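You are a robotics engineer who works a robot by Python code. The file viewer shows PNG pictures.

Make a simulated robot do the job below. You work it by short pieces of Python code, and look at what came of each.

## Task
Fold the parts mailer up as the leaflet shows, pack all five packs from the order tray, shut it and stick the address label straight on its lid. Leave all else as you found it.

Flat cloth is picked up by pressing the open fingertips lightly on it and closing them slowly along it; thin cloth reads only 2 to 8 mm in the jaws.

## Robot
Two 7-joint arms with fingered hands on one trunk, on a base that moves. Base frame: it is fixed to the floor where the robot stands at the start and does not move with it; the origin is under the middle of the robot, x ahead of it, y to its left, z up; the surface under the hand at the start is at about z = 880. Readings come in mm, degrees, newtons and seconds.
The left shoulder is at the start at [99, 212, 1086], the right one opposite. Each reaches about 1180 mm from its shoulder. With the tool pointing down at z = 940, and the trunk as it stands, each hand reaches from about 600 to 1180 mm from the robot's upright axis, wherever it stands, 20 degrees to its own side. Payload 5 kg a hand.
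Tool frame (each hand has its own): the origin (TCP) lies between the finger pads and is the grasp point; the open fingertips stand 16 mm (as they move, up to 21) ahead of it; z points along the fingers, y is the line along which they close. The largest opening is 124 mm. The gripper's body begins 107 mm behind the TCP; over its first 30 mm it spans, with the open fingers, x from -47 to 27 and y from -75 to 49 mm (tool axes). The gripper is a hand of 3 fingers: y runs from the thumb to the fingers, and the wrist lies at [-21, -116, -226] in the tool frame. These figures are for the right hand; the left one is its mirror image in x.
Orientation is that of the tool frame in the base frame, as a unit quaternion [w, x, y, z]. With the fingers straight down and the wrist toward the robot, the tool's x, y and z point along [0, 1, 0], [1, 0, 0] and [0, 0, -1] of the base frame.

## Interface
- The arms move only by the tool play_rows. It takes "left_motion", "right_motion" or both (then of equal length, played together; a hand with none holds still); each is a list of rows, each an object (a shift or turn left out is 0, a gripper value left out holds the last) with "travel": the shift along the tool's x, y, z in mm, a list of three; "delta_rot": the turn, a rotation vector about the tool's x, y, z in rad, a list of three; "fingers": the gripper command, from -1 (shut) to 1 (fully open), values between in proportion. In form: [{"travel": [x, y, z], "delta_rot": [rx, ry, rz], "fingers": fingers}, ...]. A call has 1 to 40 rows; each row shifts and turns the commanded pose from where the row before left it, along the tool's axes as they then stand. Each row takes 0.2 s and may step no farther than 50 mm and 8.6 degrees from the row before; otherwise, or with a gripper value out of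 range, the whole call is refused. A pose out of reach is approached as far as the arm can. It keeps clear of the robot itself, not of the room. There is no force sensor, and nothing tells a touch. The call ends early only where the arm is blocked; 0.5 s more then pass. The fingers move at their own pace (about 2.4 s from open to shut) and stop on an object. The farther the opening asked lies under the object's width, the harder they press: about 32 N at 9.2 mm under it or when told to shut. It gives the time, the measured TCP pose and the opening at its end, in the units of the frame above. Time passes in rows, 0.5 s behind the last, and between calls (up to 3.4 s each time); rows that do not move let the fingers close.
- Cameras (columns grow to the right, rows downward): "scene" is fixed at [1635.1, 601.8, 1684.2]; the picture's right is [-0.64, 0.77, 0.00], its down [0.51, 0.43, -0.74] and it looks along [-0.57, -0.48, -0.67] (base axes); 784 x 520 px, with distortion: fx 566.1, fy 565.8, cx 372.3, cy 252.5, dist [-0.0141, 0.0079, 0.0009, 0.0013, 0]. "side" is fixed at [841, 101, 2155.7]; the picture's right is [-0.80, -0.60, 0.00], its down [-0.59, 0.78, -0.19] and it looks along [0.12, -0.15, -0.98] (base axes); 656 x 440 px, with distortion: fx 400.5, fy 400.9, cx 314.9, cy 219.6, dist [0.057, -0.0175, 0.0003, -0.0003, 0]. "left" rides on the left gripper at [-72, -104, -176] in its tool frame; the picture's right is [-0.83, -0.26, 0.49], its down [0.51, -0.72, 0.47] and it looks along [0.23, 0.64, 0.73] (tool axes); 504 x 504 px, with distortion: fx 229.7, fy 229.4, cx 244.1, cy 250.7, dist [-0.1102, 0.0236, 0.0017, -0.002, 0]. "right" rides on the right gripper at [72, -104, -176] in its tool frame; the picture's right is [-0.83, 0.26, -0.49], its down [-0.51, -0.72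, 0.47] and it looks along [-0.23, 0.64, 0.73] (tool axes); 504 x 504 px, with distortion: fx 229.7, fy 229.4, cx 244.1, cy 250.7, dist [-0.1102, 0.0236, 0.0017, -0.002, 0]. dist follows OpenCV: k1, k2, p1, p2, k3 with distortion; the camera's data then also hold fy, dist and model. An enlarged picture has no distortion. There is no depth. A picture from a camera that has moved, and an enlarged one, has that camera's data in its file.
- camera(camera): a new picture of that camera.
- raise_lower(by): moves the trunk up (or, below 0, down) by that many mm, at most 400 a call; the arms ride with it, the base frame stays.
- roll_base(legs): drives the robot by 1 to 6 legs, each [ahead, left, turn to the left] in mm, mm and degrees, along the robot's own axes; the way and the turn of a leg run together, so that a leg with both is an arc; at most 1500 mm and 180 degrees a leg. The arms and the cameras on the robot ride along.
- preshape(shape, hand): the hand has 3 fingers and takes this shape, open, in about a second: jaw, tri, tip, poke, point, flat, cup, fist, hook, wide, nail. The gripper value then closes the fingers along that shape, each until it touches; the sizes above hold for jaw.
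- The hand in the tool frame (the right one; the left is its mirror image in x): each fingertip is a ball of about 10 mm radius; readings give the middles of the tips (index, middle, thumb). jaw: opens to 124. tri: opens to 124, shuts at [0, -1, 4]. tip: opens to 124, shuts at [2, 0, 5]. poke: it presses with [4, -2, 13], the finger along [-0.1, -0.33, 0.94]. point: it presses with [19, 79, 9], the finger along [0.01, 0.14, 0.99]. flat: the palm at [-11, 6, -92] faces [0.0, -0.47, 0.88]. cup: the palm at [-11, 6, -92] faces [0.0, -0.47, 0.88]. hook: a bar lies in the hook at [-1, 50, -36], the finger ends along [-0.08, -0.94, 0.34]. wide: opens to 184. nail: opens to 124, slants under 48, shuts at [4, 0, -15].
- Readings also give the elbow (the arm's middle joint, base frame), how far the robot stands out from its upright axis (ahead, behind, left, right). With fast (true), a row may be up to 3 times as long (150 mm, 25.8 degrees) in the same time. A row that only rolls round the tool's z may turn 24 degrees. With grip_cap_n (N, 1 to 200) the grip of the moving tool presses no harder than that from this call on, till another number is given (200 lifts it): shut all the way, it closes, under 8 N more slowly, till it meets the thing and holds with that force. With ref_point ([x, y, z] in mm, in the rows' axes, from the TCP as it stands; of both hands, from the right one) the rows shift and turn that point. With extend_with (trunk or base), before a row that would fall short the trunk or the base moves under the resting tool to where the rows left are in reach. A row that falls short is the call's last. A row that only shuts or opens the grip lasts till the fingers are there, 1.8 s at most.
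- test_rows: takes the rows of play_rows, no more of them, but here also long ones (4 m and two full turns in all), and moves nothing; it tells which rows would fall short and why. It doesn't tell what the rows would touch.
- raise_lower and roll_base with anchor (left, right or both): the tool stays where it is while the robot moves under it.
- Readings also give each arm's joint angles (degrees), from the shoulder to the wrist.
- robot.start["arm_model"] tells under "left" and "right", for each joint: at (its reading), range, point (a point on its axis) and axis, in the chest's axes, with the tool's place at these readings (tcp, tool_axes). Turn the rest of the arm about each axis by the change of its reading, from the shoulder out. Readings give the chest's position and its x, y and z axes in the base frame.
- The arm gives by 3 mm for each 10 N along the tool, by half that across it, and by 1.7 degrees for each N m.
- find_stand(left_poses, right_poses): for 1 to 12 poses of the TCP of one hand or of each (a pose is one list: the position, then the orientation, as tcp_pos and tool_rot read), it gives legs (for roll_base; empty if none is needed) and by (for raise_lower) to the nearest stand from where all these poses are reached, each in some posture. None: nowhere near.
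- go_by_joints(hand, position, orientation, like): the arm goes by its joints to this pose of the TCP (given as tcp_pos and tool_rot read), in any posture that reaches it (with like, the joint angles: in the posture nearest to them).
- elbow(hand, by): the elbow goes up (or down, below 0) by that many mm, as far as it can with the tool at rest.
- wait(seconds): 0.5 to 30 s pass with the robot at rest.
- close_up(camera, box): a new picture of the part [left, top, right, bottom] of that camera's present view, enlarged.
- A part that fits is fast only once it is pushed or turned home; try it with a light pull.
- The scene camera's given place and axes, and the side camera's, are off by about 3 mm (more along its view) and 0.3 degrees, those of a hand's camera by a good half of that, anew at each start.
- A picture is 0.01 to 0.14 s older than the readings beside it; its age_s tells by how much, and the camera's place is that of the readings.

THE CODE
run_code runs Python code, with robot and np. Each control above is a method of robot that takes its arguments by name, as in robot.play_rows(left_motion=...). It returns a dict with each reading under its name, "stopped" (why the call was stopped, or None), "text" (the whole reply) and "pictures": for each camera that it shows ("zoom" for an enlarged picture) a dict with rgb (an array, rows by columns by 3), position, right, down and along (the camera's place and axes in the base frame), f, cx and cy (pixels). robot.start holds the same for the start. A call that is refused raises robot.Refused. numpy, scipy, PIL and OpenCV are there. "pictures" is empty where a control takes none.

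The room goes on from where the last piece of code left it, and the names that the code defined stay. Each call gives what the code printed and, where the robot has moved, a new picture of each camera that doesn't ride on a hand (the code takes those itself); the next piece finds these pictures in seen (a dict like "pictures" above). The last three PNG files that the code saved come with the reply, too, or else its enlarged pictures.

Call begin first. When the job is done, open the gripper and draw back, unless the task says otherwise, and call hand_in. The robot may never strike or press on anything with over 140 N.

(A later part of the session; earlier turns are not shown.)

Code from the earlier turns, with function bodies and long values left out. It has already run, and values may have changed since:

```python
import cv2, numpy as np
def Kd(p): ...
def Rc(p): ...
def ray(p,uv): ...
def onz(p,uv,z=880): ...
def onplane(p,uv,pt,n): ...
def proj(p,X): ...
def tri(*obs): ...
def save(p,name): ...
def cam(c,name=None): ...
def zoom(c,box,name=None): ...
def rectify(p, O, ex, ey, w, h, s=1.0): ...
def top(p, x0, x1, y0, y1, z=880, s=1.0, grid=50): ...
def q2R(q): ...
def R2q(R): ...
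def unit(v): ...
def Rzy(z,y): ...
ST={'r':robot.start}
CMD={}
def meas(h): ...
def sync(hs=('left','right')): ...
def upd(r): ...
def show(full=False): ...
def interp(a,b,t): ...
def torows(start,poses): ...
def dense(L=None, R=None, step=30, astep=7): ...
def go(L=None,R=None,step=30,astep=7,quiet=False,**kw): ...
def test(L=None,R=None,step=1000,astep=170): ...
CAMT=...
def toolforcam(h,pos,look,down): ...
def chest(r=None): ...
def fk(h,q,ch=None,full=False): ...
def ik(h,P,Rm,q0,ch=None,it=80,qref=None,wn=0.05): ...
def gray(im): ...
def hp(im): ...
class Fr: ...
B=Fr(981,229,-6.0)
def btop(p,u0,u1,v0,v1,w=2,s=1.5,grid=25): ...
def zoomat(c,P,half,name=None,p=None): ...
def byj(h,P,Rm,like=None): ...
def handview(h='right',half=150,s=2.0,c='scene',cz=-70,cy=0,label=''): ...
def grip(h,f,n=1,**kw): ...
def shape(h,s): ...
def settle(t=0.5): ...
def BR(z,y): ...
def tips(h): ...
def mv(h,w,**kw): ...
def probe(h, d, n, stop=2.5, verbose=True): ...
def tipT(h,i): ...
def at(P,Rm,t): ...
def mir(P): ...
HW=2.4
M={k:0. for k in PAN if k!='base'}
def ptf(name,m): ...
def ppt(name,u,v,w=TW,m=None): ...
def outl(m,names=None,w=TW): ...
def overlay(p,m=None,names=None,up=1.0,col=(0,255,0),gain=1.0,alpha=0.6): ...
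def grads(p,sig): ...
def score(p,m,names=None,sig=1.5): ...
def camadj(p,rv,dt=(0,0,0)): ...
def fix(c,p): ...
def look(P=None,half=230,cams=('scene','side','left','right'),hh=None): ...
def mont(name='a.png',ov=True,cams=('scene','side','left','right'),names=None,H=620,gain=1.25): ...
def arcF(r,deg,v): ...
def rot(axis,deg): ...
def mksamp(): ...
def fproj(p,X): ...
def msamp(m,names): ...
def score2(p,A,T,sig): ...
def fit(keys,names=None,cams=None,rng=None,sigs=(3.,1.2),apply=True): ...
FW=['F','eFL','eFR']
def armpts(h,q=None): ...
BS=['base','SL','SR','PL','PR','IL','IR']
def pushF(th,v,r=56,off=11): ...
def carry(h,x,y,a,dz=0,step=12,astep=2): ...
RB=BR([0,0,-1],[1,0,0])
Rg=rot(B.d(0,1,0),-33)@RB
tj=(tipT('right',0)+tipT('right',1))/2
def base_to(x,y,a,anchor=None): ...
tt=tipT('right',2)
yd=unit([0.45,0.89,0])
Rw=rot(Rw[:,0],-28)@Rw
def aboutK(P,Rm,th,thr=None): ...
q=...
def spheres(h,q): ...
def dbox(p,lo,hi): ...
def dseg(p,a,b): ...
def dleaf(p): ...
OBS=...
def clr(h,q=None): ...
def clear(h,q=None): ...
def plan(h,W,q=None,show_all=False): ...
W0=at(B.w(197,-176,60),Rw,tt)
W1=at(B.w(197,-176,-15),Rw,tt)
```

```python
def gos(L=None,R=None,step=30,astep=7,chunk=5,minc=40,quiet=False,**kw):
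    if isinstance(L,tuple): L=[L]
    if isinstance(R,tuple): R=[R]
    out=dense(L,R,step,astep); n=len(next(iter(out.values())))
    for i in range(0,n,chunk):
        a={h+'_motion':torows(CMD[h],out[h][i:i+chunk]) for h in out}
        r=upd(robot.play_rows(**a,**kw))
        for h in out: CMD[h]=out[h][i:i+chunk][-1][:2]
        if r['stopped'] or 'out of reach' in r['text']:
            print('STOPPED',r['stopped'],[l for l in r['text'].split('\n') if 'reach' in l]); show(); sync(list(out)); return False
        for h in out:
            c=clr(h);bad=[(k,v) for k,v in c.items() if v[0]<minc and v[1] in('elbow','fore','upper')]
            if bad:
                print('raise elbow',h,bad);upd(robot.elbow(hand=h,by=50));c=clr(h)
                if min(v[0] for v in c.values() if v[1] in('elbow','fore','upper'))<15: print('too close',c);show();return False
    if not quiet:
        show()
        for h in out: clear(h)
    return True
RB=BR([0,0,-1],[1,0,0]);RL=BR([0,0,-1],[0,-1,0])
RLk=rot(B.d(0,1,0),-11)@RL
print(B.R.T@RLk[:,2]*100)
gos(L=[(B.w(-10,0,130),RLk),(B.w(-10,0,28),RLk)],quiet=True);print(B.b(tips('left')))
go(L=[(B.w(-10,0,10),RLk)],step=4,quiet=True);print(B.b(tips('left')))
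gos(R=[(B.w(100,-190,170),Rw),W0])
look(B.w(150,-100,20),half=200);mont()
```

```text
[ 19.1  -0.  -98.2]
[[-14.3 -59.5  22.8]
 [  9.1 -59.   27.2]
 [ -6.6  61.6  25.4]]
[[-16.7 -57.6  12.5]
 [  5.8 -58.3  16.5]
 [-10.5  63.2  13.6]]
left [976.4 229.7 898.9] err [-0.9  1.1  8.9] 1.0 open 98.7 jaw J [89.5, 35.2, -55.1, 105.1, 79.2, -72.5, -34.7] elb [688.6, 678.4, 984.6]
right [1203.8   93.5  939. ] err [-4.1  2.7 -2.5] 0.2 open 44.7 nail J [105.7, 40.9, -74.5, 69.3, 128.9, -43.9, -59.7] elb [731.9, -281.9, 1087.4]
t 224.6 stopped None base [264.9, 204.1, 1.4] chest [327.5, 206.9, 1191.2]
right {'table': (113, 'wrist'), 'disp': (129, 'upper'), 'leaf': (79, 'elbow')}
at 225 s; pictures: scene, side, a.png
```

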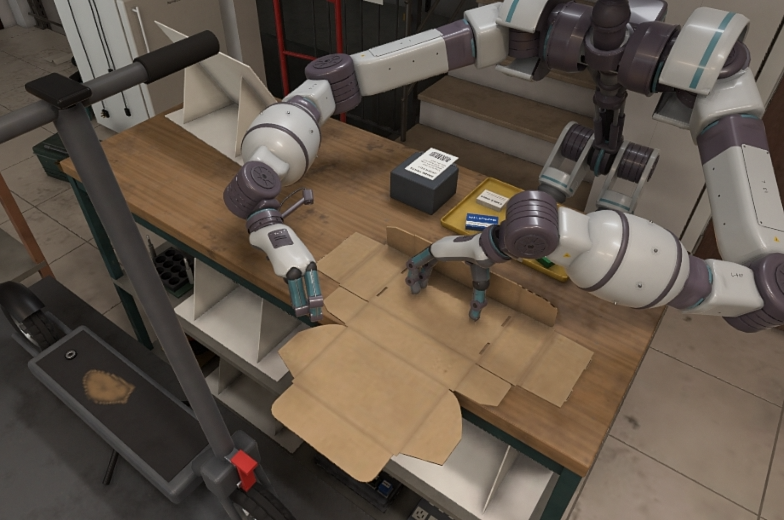

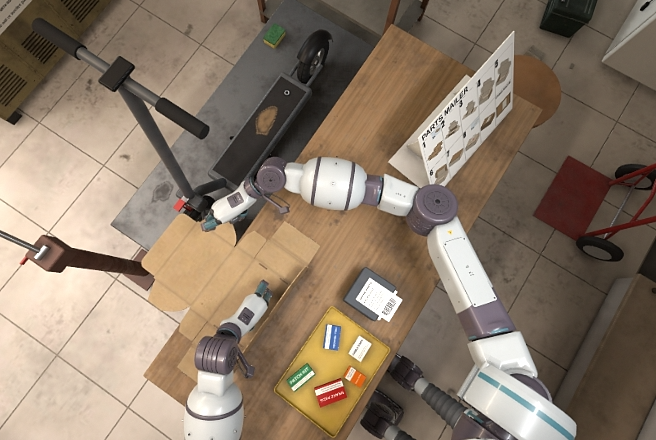

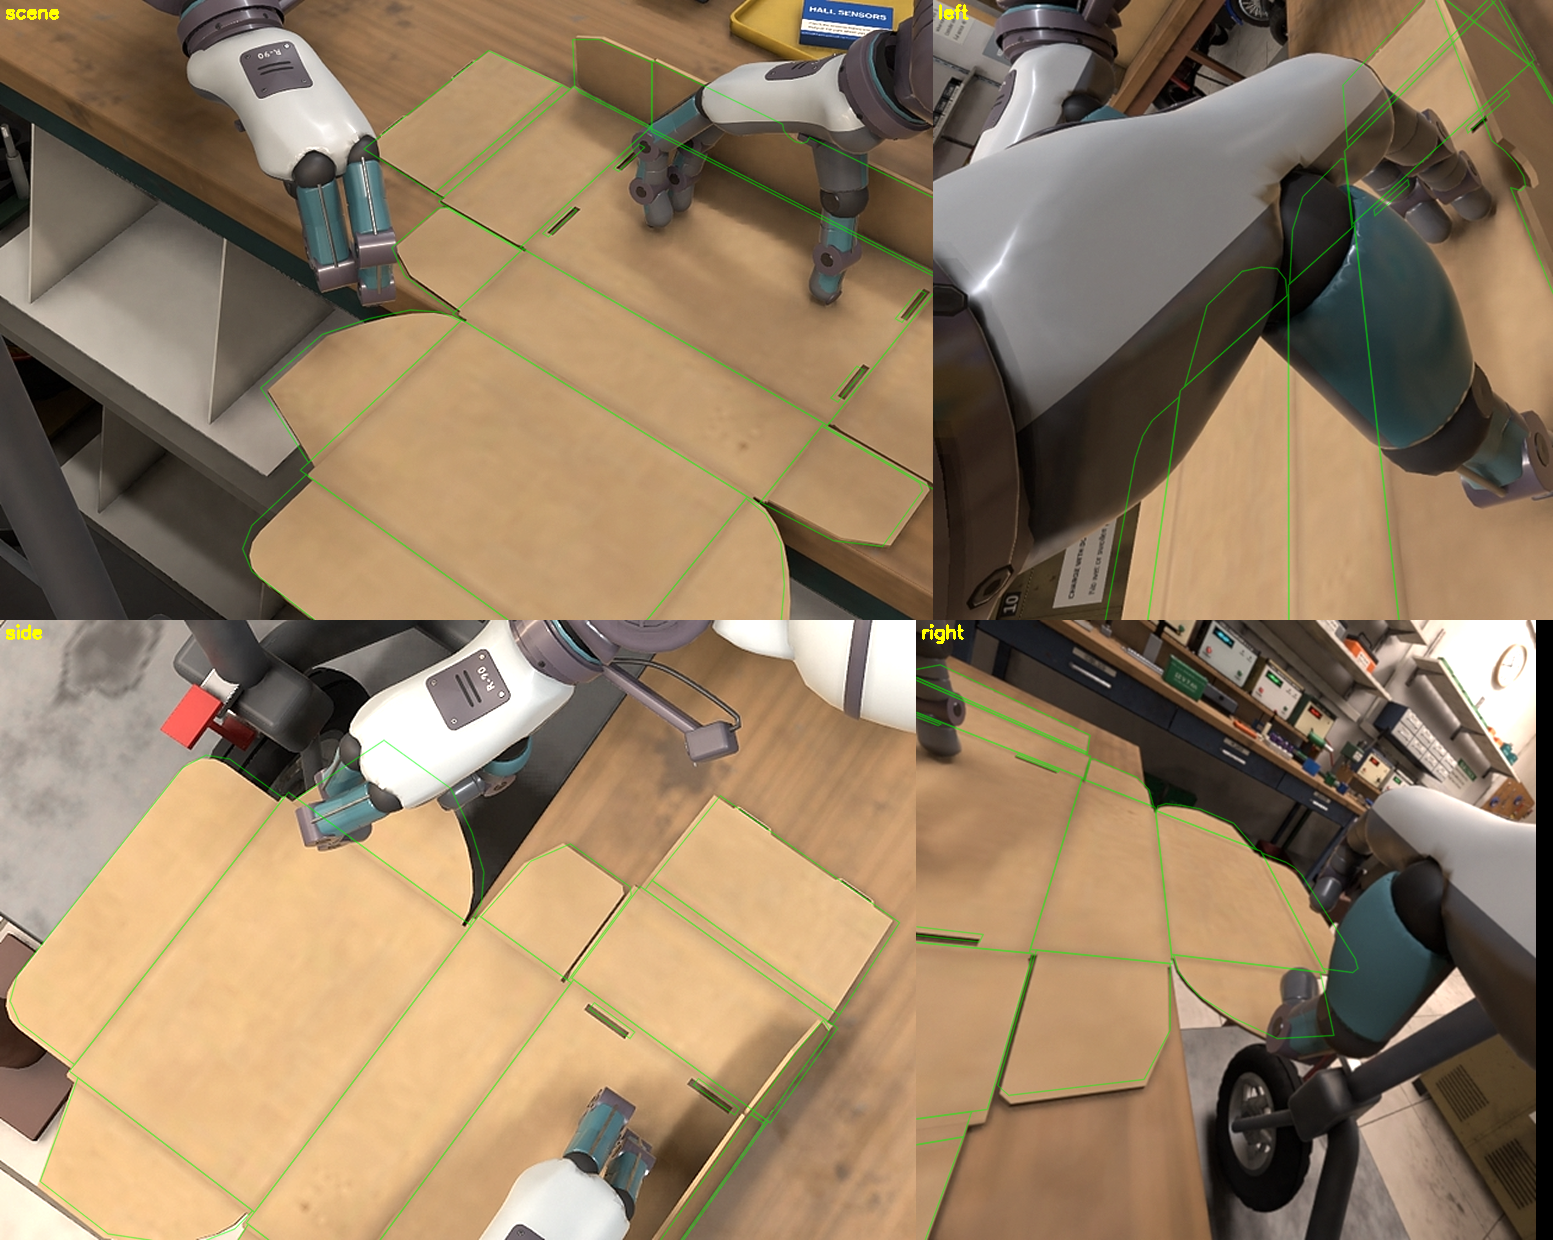

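```python
fit(['lid'],names=['lid','wL','wR','flap'],rng={'lid':(-10,5)});print(B.b(ppt('wR',208,-155,1.0)))
gos(R=[at(B.w(199,-183,30),Rw,tt),at(B.w(199,-183,-15),Rw,tt)],step=10,quiet=True);print(B.b(tips('right')))
go(R=[at(B.w(212,-151,-15),Rw,tt)],step=6,quiet=True);print(B.b(tips('right')))
a=zoomat('right',B.w(210,-151,0),80)['rgb']
gos(R=[at(*aboutK(B.w(212,-151,-15),Rw,th,th*0.6),tt) for th in range(4,31,4)],step=10)
b=zoomat('right',tips('right')[2],80)['rgb'];save(np.hstack([a,b]),'b.png')
M.update(K=15,lid=3)
look(B.w(130,0,60),half=230);fit(['x','y','a'],names=BS,sigs=(1.5,));fit(['K'],names=['K','eKL','eKR'],rng={'K':(0,35)});fit(['lid'],names=['lid','wL','flap'],rng={'lid':(-5,25)});fit(['wR'],names=['wR'],rng={'wR':(-5,30)});mont()
```

```text
fit {'lid': -1.3} 546
[ 208.  -155.    -0.3]
[[ 223.1 -129.    15.3]
 [ 211.9 -181.7   35.9]
 [ 195.5 -180.4  -14.3]]
[[ 238.1  -95.7   15.6]
 [ 227.  -148.5   36.2]
 [ 210.5 -147.1  -14. ]]
left [976.2 228.6 897.8] err [-1.1 -0.   7.8] 1.0 open 101.4 jaw J [89.2, 35.2, -55.0, 105.0, 79.4, -72.3, -35.0] elb [691.3, 678.9, 981.5]
right [1211.1  118.7  938.2] err [-2.1  2.7  0.5] 0.2 open 44.8 nail J [98.9, 41.8, -68.8, 76.1, 127.3, -32.3, -73.7] elb [713.6, -289.3, 1050.0]
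t 232.7 stopped None base [264.8, 204.1, 1.4] chest [326.3, 206.5, 1193.4]
right {'table': (87, 'fore'), 'disp': (112, 'fore'), 'leaf': (72, 'elbow')}
fit {'x': 987.6, 'y': 228.8, 'a': 2.1} 902
fit {'K': 22.5} 417
fit {'lid': 2.0} 576
fit {'wR': 13.3} 90
at 233 s; pictures: scene, side, b.png, a.png
```

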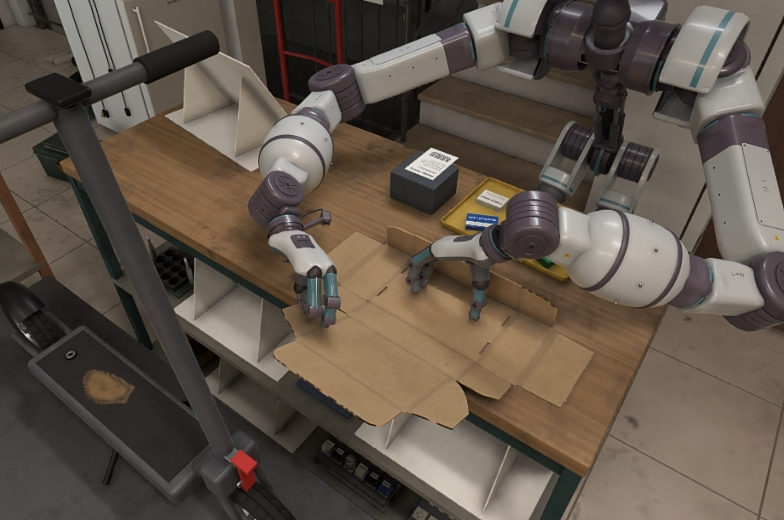

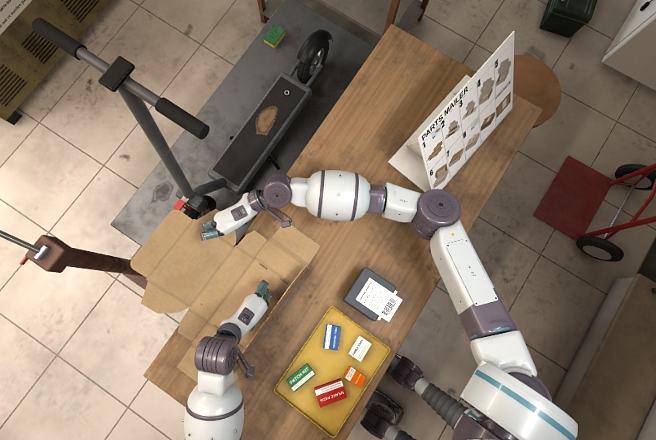

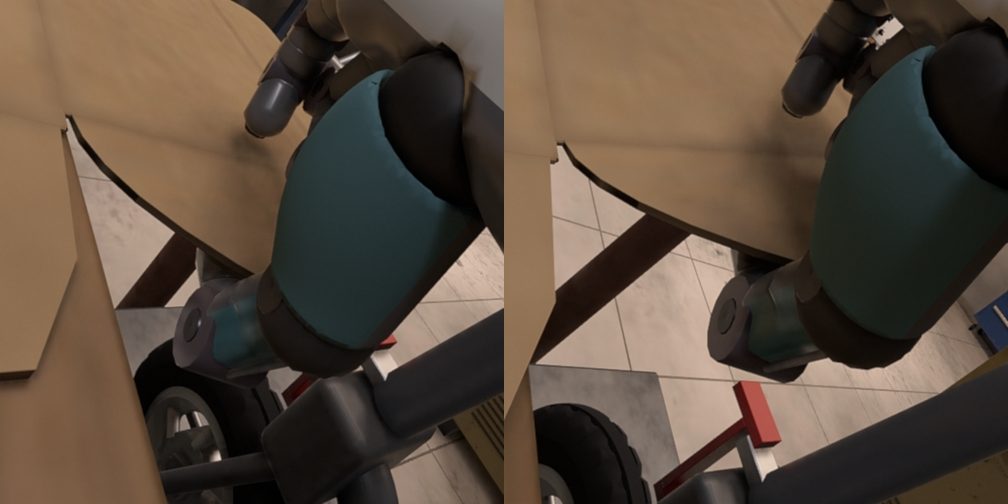

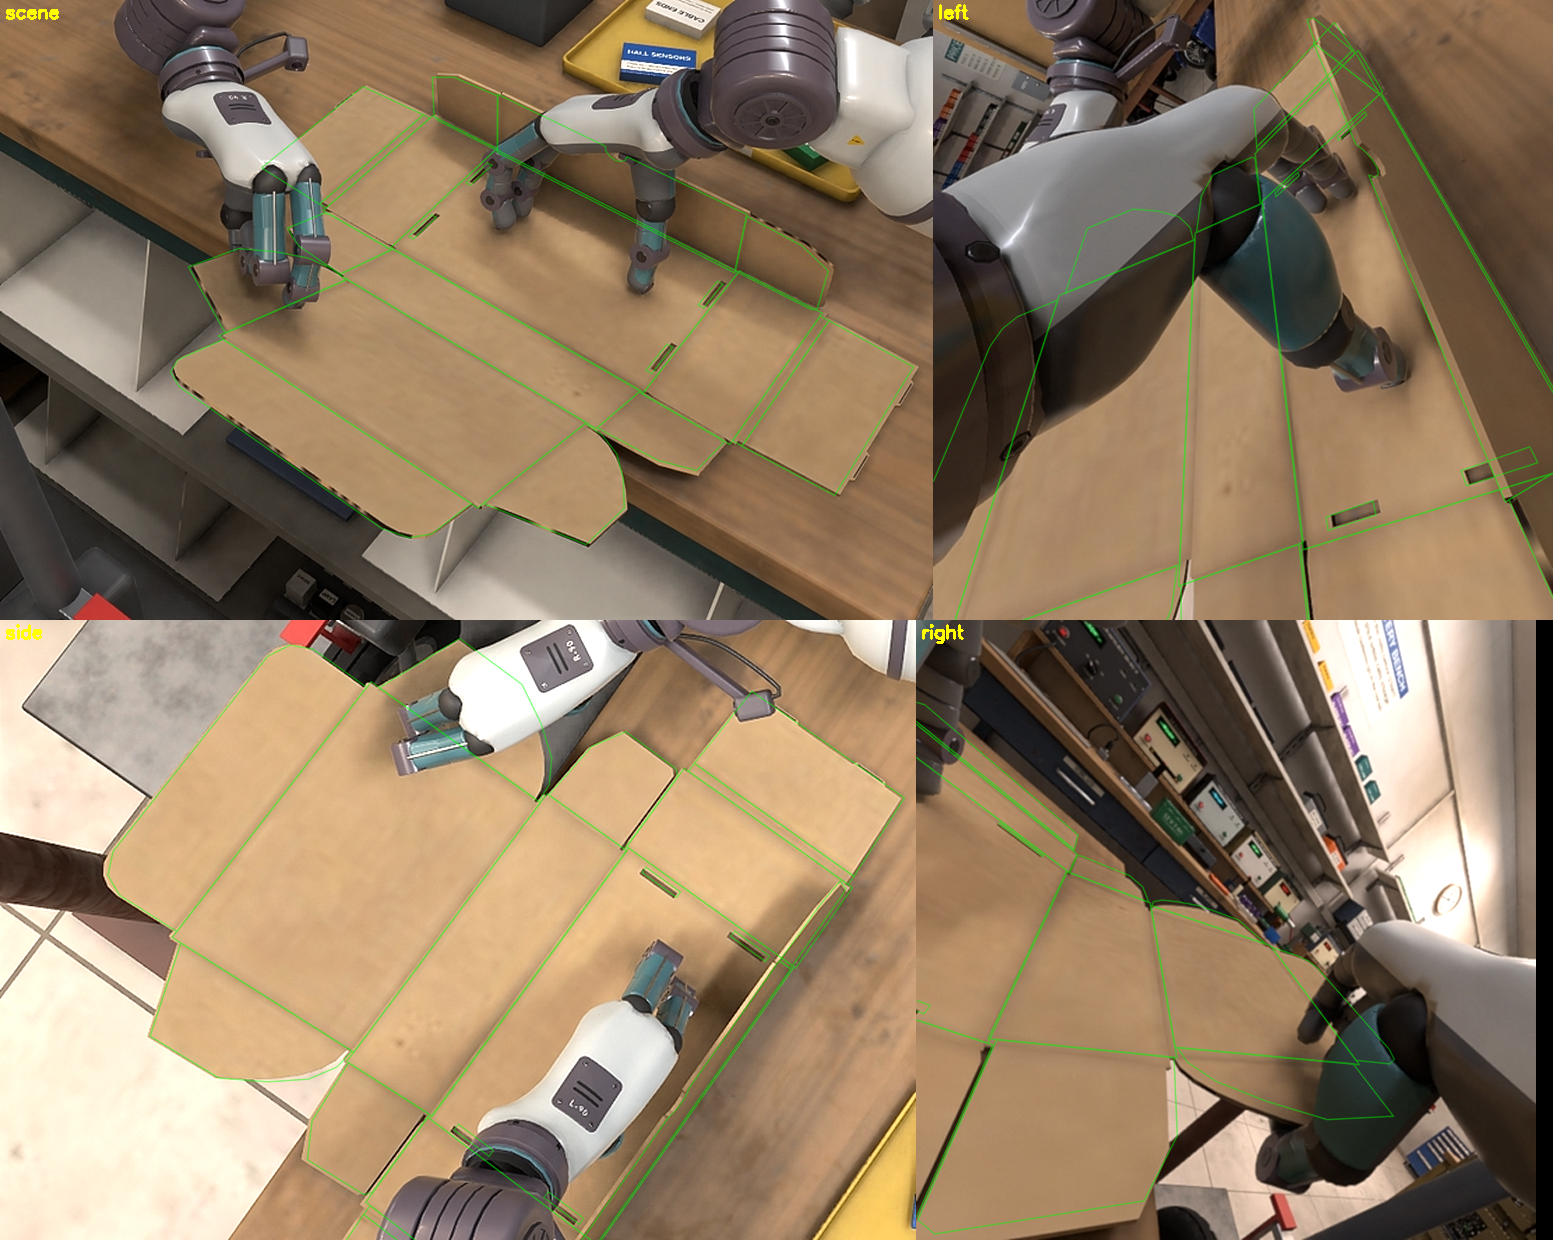

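```python
def wingpose(th):
    s=np.clip((th-28)/50,0,1);yaw=np.radians(26.8*(1-s));lag=11.2+s*20
    Rw_=BR([0,0,-1],[np.sin(yaw),np.cos(yaw),0]);Rw_=rot(Rw_[:,0],-28)@Rw_
    return at(*aboutK(B.w(212,-151,-15),Rw_,th,th-lag),tt)
W=[wingpose(th) for th in range(32,97,4)]
plan('right',W)
gos(R=W[:9],step=12,chunk=4)
M.update(K=55)
look(B.w(100,0,100),half=260);fit(['x','y','a'],names=BS,sigs=(1.5,));fit(['K'],names=['K','eKL','eKR'],rng={'K':(35,75)});fit(['lid'],names=['lid','wL','flap'],rng={'lid':(-5,25)});fit(['wR'],names=['wR'],rng={'wR':(-5,30)});mont()
```

```text
plan right err 0.0 endq [  86.8   54.5  -54.3  104.6  123.8  -33.  -117.7] elbow [ 618.5 -371.  1030.7] {'table': (87, 'elbow'), 'disp': (86, 'fore'), 'leaf': (68, 'fore')}
left [976.1 228.5 897.6] err [-1.2 -0.1  7.6] 0.8 open 101.4 jaw J [89.2, 35.2, -55.1, 104.9, 79.3, -72.4, -35.0] elb [689.5, 678.4, 984.7]
right [1147.7  121.6 1003.2] err [-0.8  1.9  0.5] 0.0 open 44.6 nail J [96.7, 46.4, -61.3, 86.6, 128.0, -41.9, -96.7] elb [686.5, -322.1, 1051.3]
t 235.9 stopped None base [264.8, 204.1, 1.4] chest [327.0, 207.3, 1193.4]
right {'table': (110, 'elbow'), 'disp': (119, 'fore'), 'leaf': (70, 'fore')}
fit {'x': 986.7, 'y': 229.4, 'a': 2.4} 1012
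fit {'K': 51.5} 500
fit {'lid': 9.0} 550
fit {'wR': 18.1} 104
at 236 s; pictures: scene, side, a.png
```

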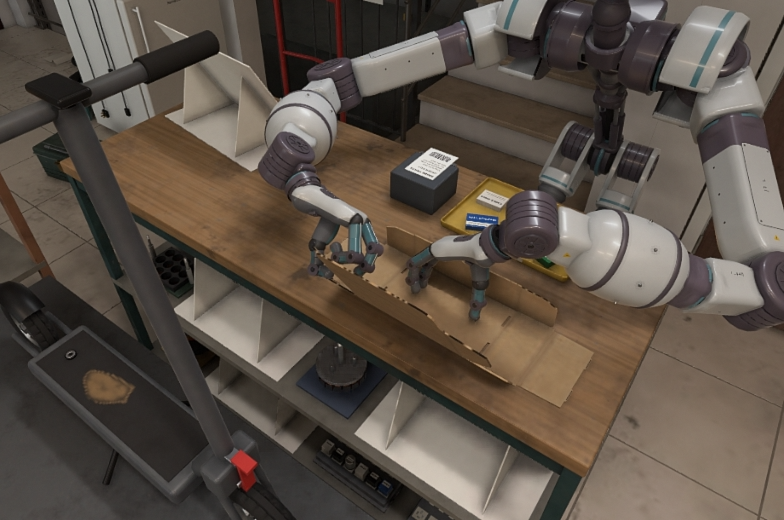

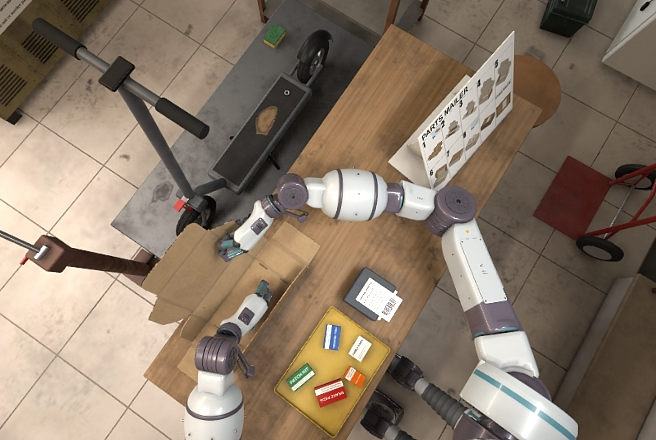

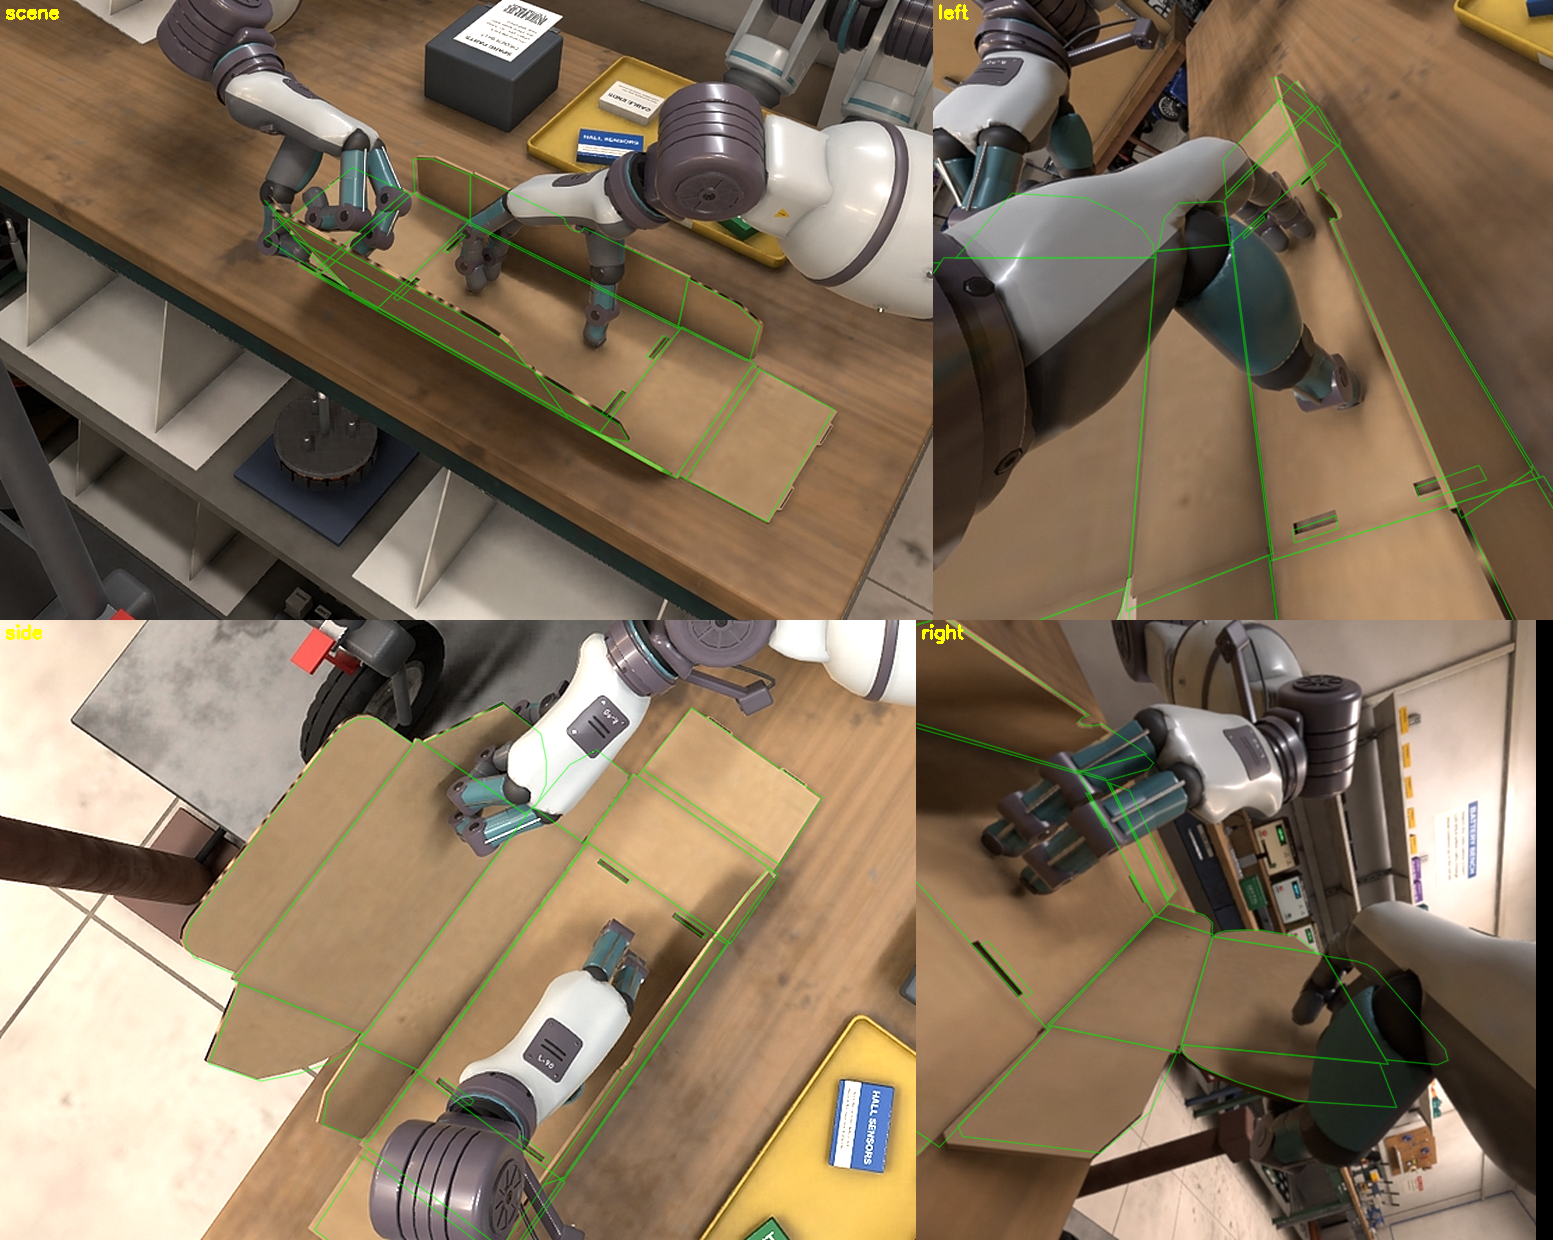

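```python
gos(R=W[9:],step=12,chunk=4)
M.update(K=80)
look(B.w(80,0,120),half=260);fit(['x','y','a'],names=BS,sigs=(1.5,));fit(['K'],names=['K','eKL','eKR'],rng={'K':(55,100)});fit(['lid'],names=['lid','wL','flap'],rng={'lid':(-5,30)});fit(['wR'],names=['wR'],rng={'wR':(-5,40)});mont('a.png')
gos(R=[wingpose(th) for th in range(88,47,-8)],step=16,chunk=6)
look(B.w(80,0,120),half=260);fit(['K'],names=['K','eKL','eKR'],rng={'K':(30,80)});fit(['lid'],names=['lid','wL','flap'],rng={'lid':(-5,30)});fit(['wR'],names=['wR'],rng={'wR':(-5,40)});mont('b.png')
```

```text
left [976.1 228.6 897.7] err [-1.2 -0.   7.7] 0.9 open 101.6 jaw J [89.3, 35.2, -55.0, 105.0, 79.4, -72.4, -34.9] elb [691.9, 678.7, 984.4]
right [1069.6  117.9 1023.2] err [-1.8  0.3  0.7] 0.2 open 44.9 nail J [87.7, 55.0, -55.4, 105.0, 124.6, -32.6, -117.8] elb [622.1, -374.0, 1034.5]
t 238.4 stopped None base [264.8, 204.1, 1.4] chest [326.7, 207.3, 1192.6]
right {'table': (91, 'elbow'), 'disp': (87, 'fore'), 'leaf': (78, 'fore')}
fit {'x': 989.8, 'y': 230.2, 'a': 2.3} 945
fit {'K': 89.0} 417
fit {'lid': 4.4} 465
fit {'wR': 15.2} 123
left [976.  228.1 897.8] err [-1.3 -0.5  7.8] 0.9 open 101.4 jaw J [89.4, 35.2, -55.0, 105.0, 79.4, -72.4, -35.0] elb [693.4, 678.6, 983.1]
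right [1184.8  123.   981.6] err [-0.5  1.7  2.5] 0.6 open 44.5 nail J [98.3, 43.1, -64.0, 79.7, 129.6, -39.3, -88.5] elb [707.1, -299.9, 1050.4]
t 241.8 stopped None base [264.8, 204.1, 1.4] chest [326.9, 207.0, 1192.1]
right {'table': (108, 'elbow'), 'disp': (119, 'fore'), 'leaf': (69, 'elbow')}
fit {'K': 41.9} 391
fit {'lid': 5.7} 480
fit {'wR': 19.5} 105
at 242 s; pictures: scene, side, a.png, b.png
```

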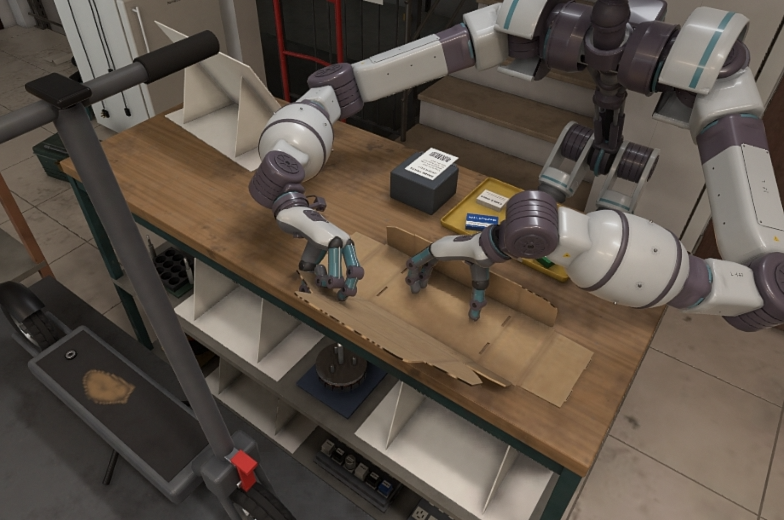

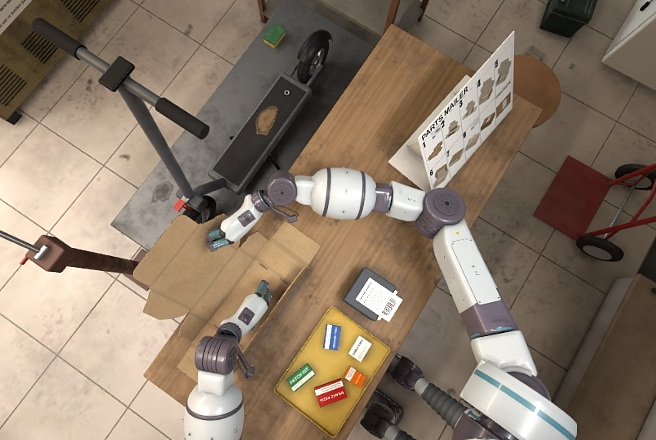

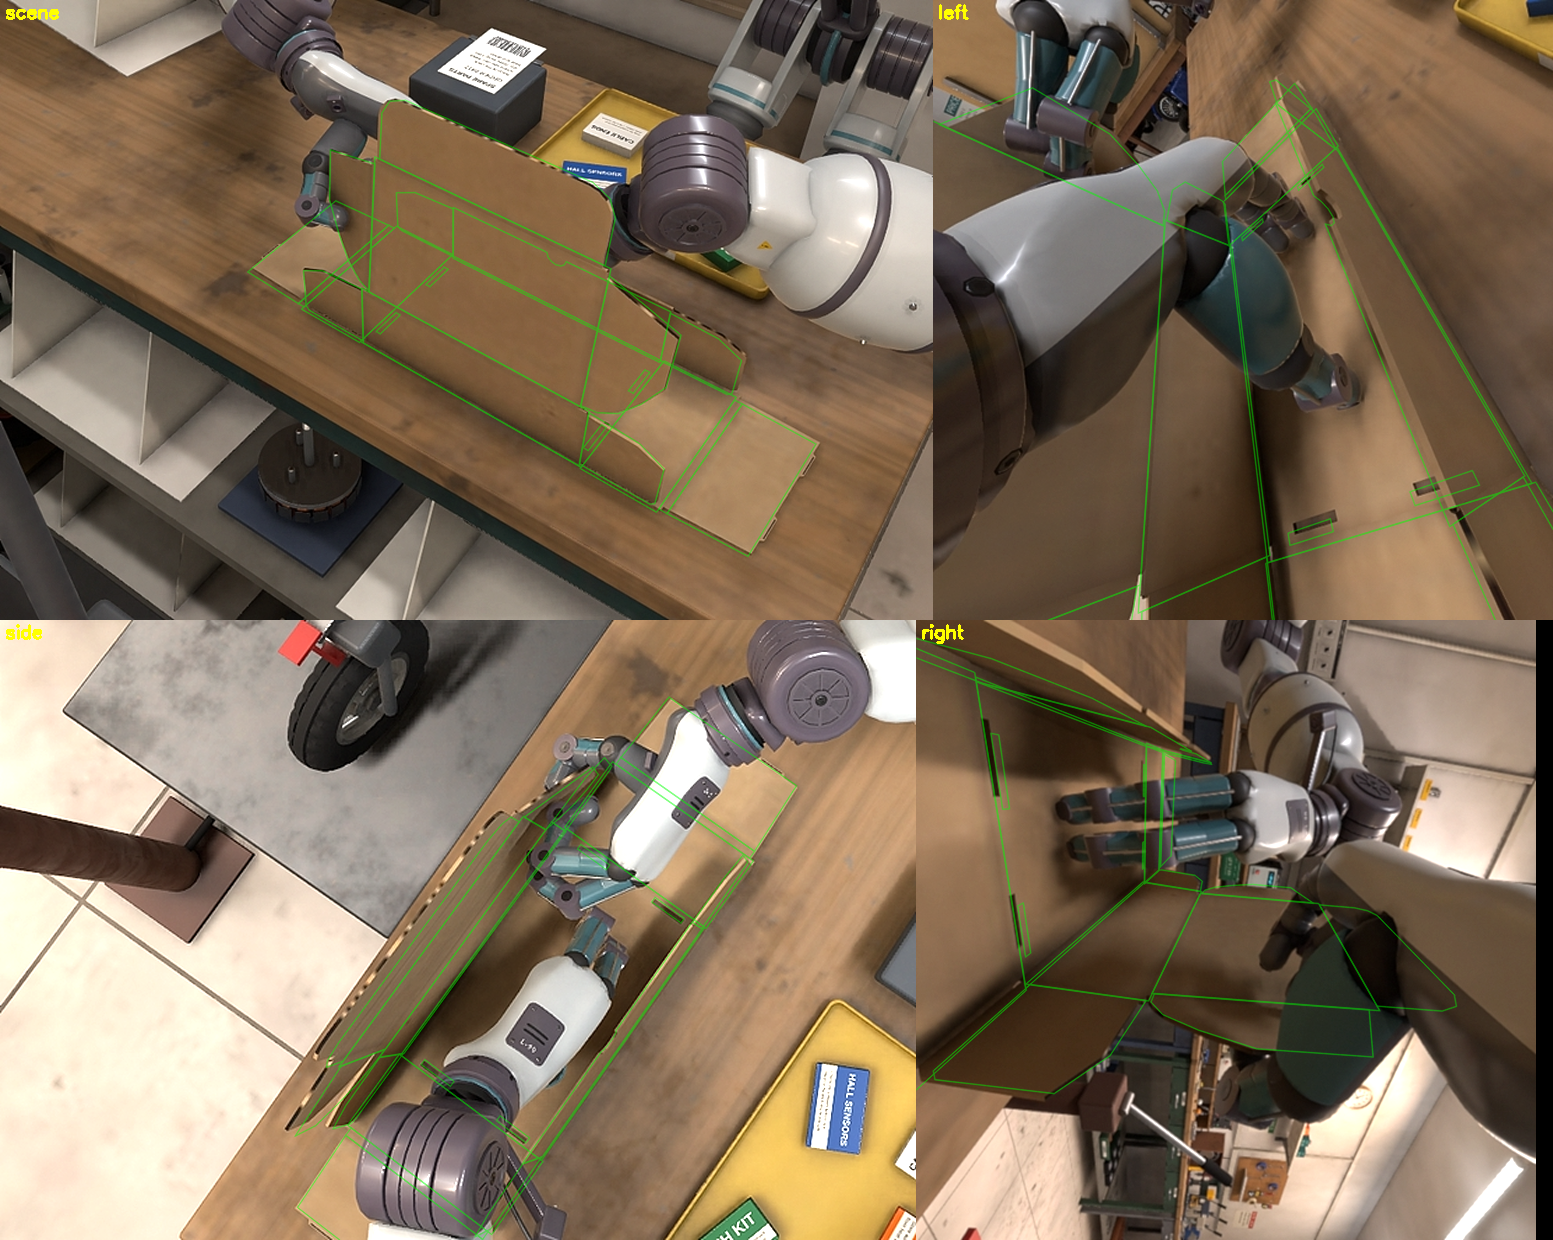

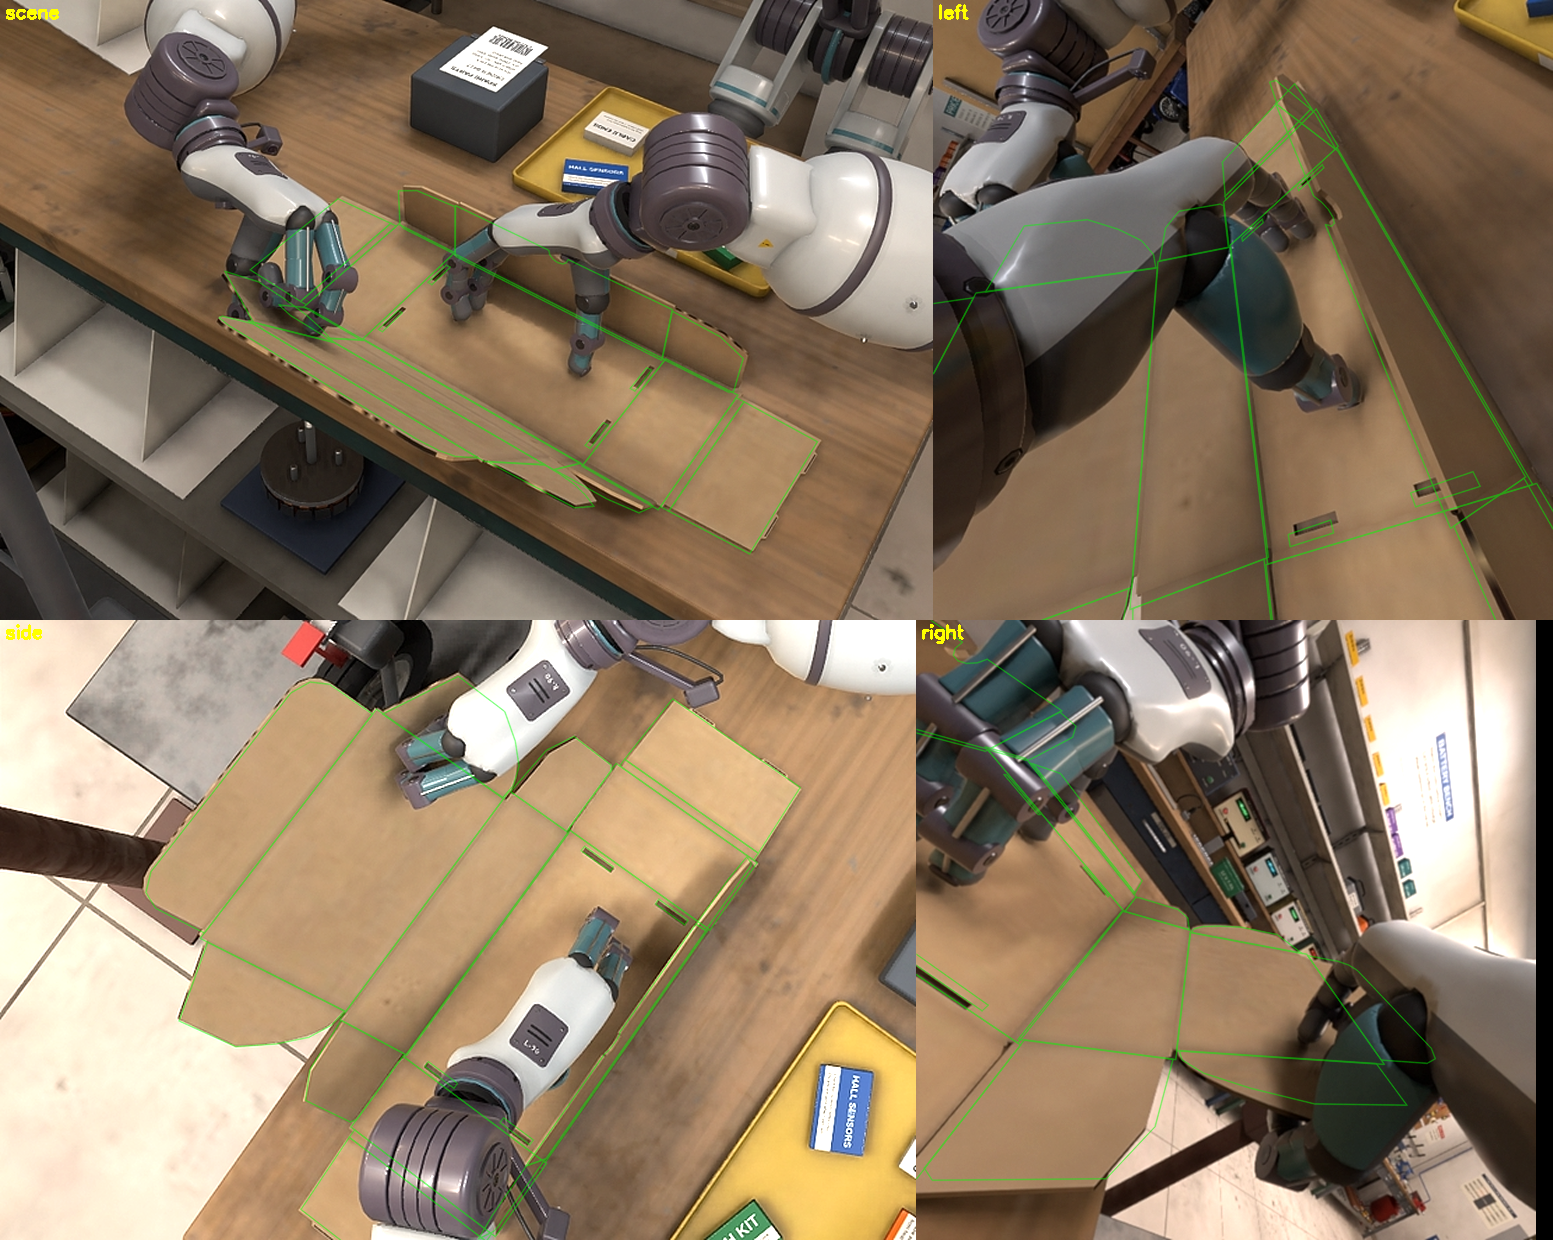

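```python
gos(R=[wingpose(56),wingpose(62)],step=16,quiet=True)
P,Rm=CMD['right']
gos(R=[(P+B.d(-8,-40,8),Rm),(P+B.d(-25,-100,30),Rm),(B.w(0,-235,170),RB)],step=20)
look(B.w(80,0,120),half=260);fit(['x','y','a'],names=BS,sigs=(1.5,));fit(['K'],names=['K','eKL','eKR'],rng={'K':(30,80)});fit(['lid'],names=['lid','wL','flap'],rng={'lid':(-5,30)});fit(['wR'],names=['wR'],rng={'wR':(-5,40)});fit(['F'],names=FW);mont('b.png')
print('knee',tri((seen['scene'],(575,138)),(seen['side'],(406,370))))
```

```text
left [976.  229.3 899.2] err [-1.3  0.7  9.2] 0.8 open 98.9 jaw J [88.9, 35.1, -55.4, 104.8, 79.2, -72.0, -35.2] elb [691.4, 679.9, 987.0]
right [ 999.4   -5.4 1051. ] err [ 0.3 -0.8  1. ] 0.3 open 43.9 nail J [123.8, 58.9, -82.0, 116.9, 64.7, -79.1, 59.0] elb [639.3, -391.2, 1204.8]
t 249.8 stopped None base [264.8, 204.1, 1.4] chest [326.6, 207.9, 1196.2]
right {}
fit {'x': 986.5, 'y': 232.3, 'a': 2.2} 936
fit {'K': 42.6} 394
fit {'lid': -0.6} 451
fit {'wR': 8.5} 129
fit {'F': 94.0} 366
knee (array([ 508.5,  168.8, 1019.4]), [72.7, 72.7])
at 250 s; pictures: scene, side, b.png
```

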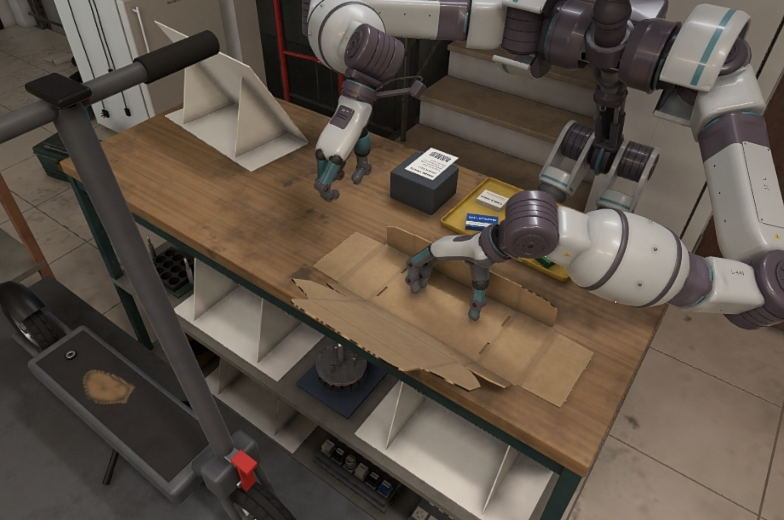

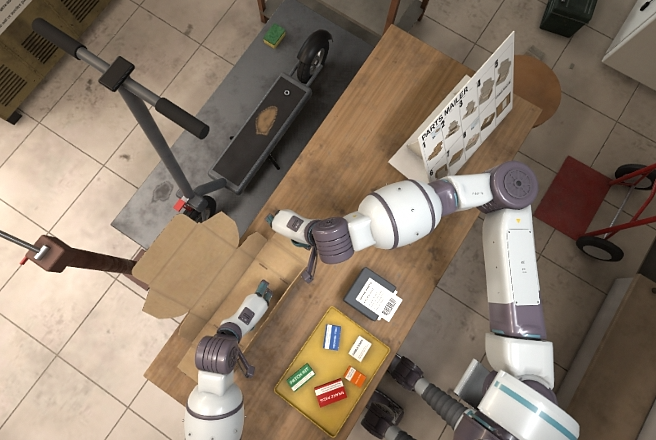

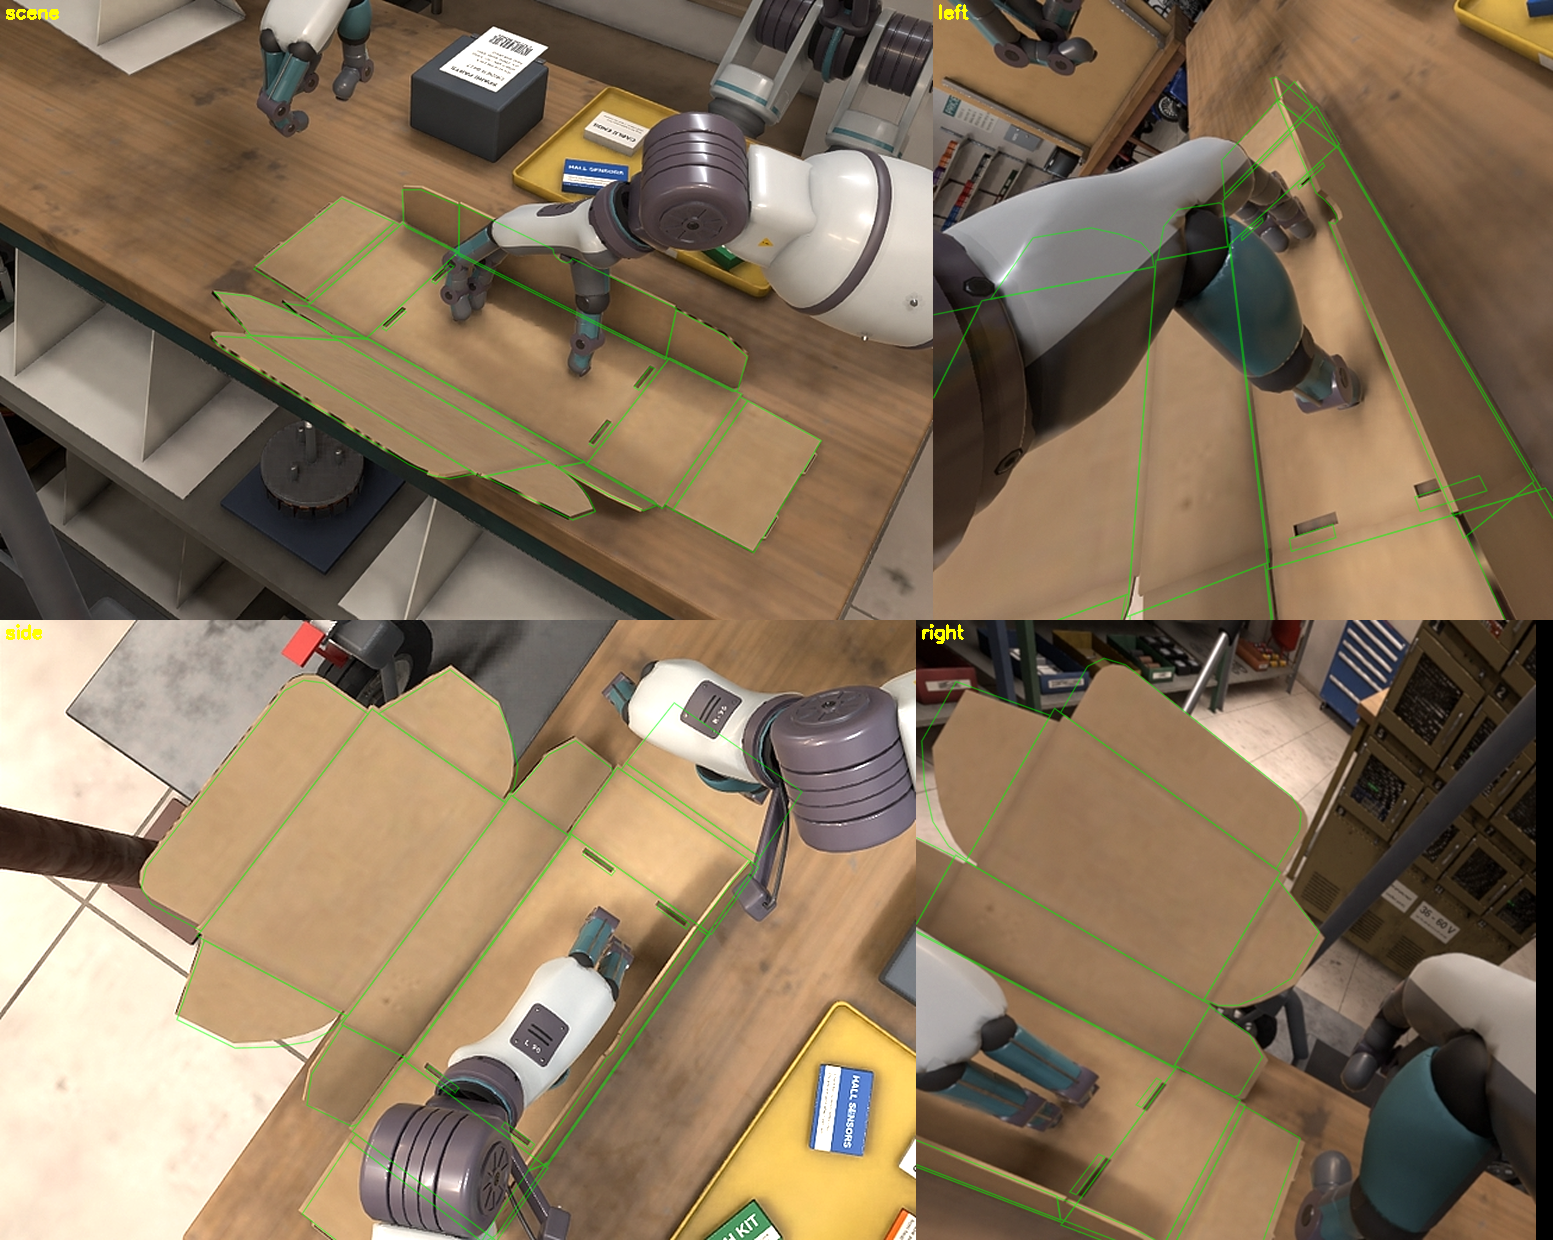

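```python
M['y']=229.5;B.set(M['x'],M['y'],M['a'])
RB=BR([0,0,-1],[1,0,0]);RL=BR([0,0,-1],[0,-1,0]);Rd=rot([0,0,1],4)@rot(B.d(0,1,0),8)@RL
go(L=[(B.w(-10,0,34),RLk),(B.w(-30,0,34),Rd)],step=12,quiet=True);print(B.b(tips('left')))
go(L=[(B.w(-100,0,34),Rd)],step=8,quiet=True)
go(L=[(B.w(-70,0,36),Rd),(B.w(-60,60,150),RL)],step=20,quiet=True)
shape('right','jaw')
M['x']-=42
look(B.w(0,0,80),half=280);fit(['x','y','a'],names=BS+FW,rng={'x':(930,965),'a':(-4,8),'y':(220,240)});fit(['K'],names=['K','eKL','eKR','lid','wL','flap'],rng={'K':(30,60)});mont('b.png')
def flatpose(th,r=135,v=75,gam=5,heel=8):
    a=np.radians(th);er=np.array([np.cos(a),0,np.sin(a)]);n=np.array([-np.sin(a),0,np.cos(a)])
    f=np.array([0,-1,0.])*np.cos(np.radians(gam))-er*np.sin(np.radians(gam))
    f2=f*np.cos(np.radians(heel))+n*np.sin(np.radians(heel));n2=n*np.cos(np.radians(heel))-f*np.sin(np.radians(heel))
    Rm=BR(0.69*f2+0.72*n2,0.72*f2-0.69*n2)
    P=B.w(np.array([76.5,v,HW])+er*r-n*12)
    return at(P,Rm,[0,122,-23])
for th,g,hl in ((32,0,6),(60,5,8),(90,12,10),(120,20,12),(145,25,15)):
    w=flatpose(th,gam=g,heel=hl);q,e,el=ik('left',w[0],w[1],ST['r']['left_joint angles'] if th==32 else q,wn=0.01);print(th,q,round(e,1),el);clear('left',q)
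```

```text
[[-36.4 -59.6  32.3]
 [-12.1 -58.4  29.3]
 [-35.7  61.1  33.8]]
fit {'x': 944.7, 'y': 228.9, 'a': 2.5} 1454
fit {'K': 41.2} 922
32 [ 76.4  24.4 -20.5  57.3 135.  -92.8  65.2] 0.0 [672.7 614.  894.2]
left {'table': (-43, 'fore'), 'tray': (114, 'upper')}
60 [  76.9   25.6  -18.2   64.5  129.3 -100.7   46.3] 0.0 [672.4 624.3 901. ]
left {'table': (-22, 'elbow'), 'tray': (122, 'upper')}
90 [ 75.9  34.9 -24.1  80.6 126.1 -97.7  25. ] 0.0 [639.4 688.9 919.2]
left {'table': (39, 'upper')}
120 [ 69.3  46.2 -25.  101.8 116.1 -85.6   7.4] 0.0 [569.3 760.5 932.3]
left {'table': (83, 'upper')}
145 [ 57.7  53.9 -21.5 117.  103.7 -71.1  -6.4] 0.0 [491.9 802.3 933.9]
left {'table': (80, 'fore'), 'tray': (130, 'wrist')}
at 257 s; pictures: scene, side, b.png
```

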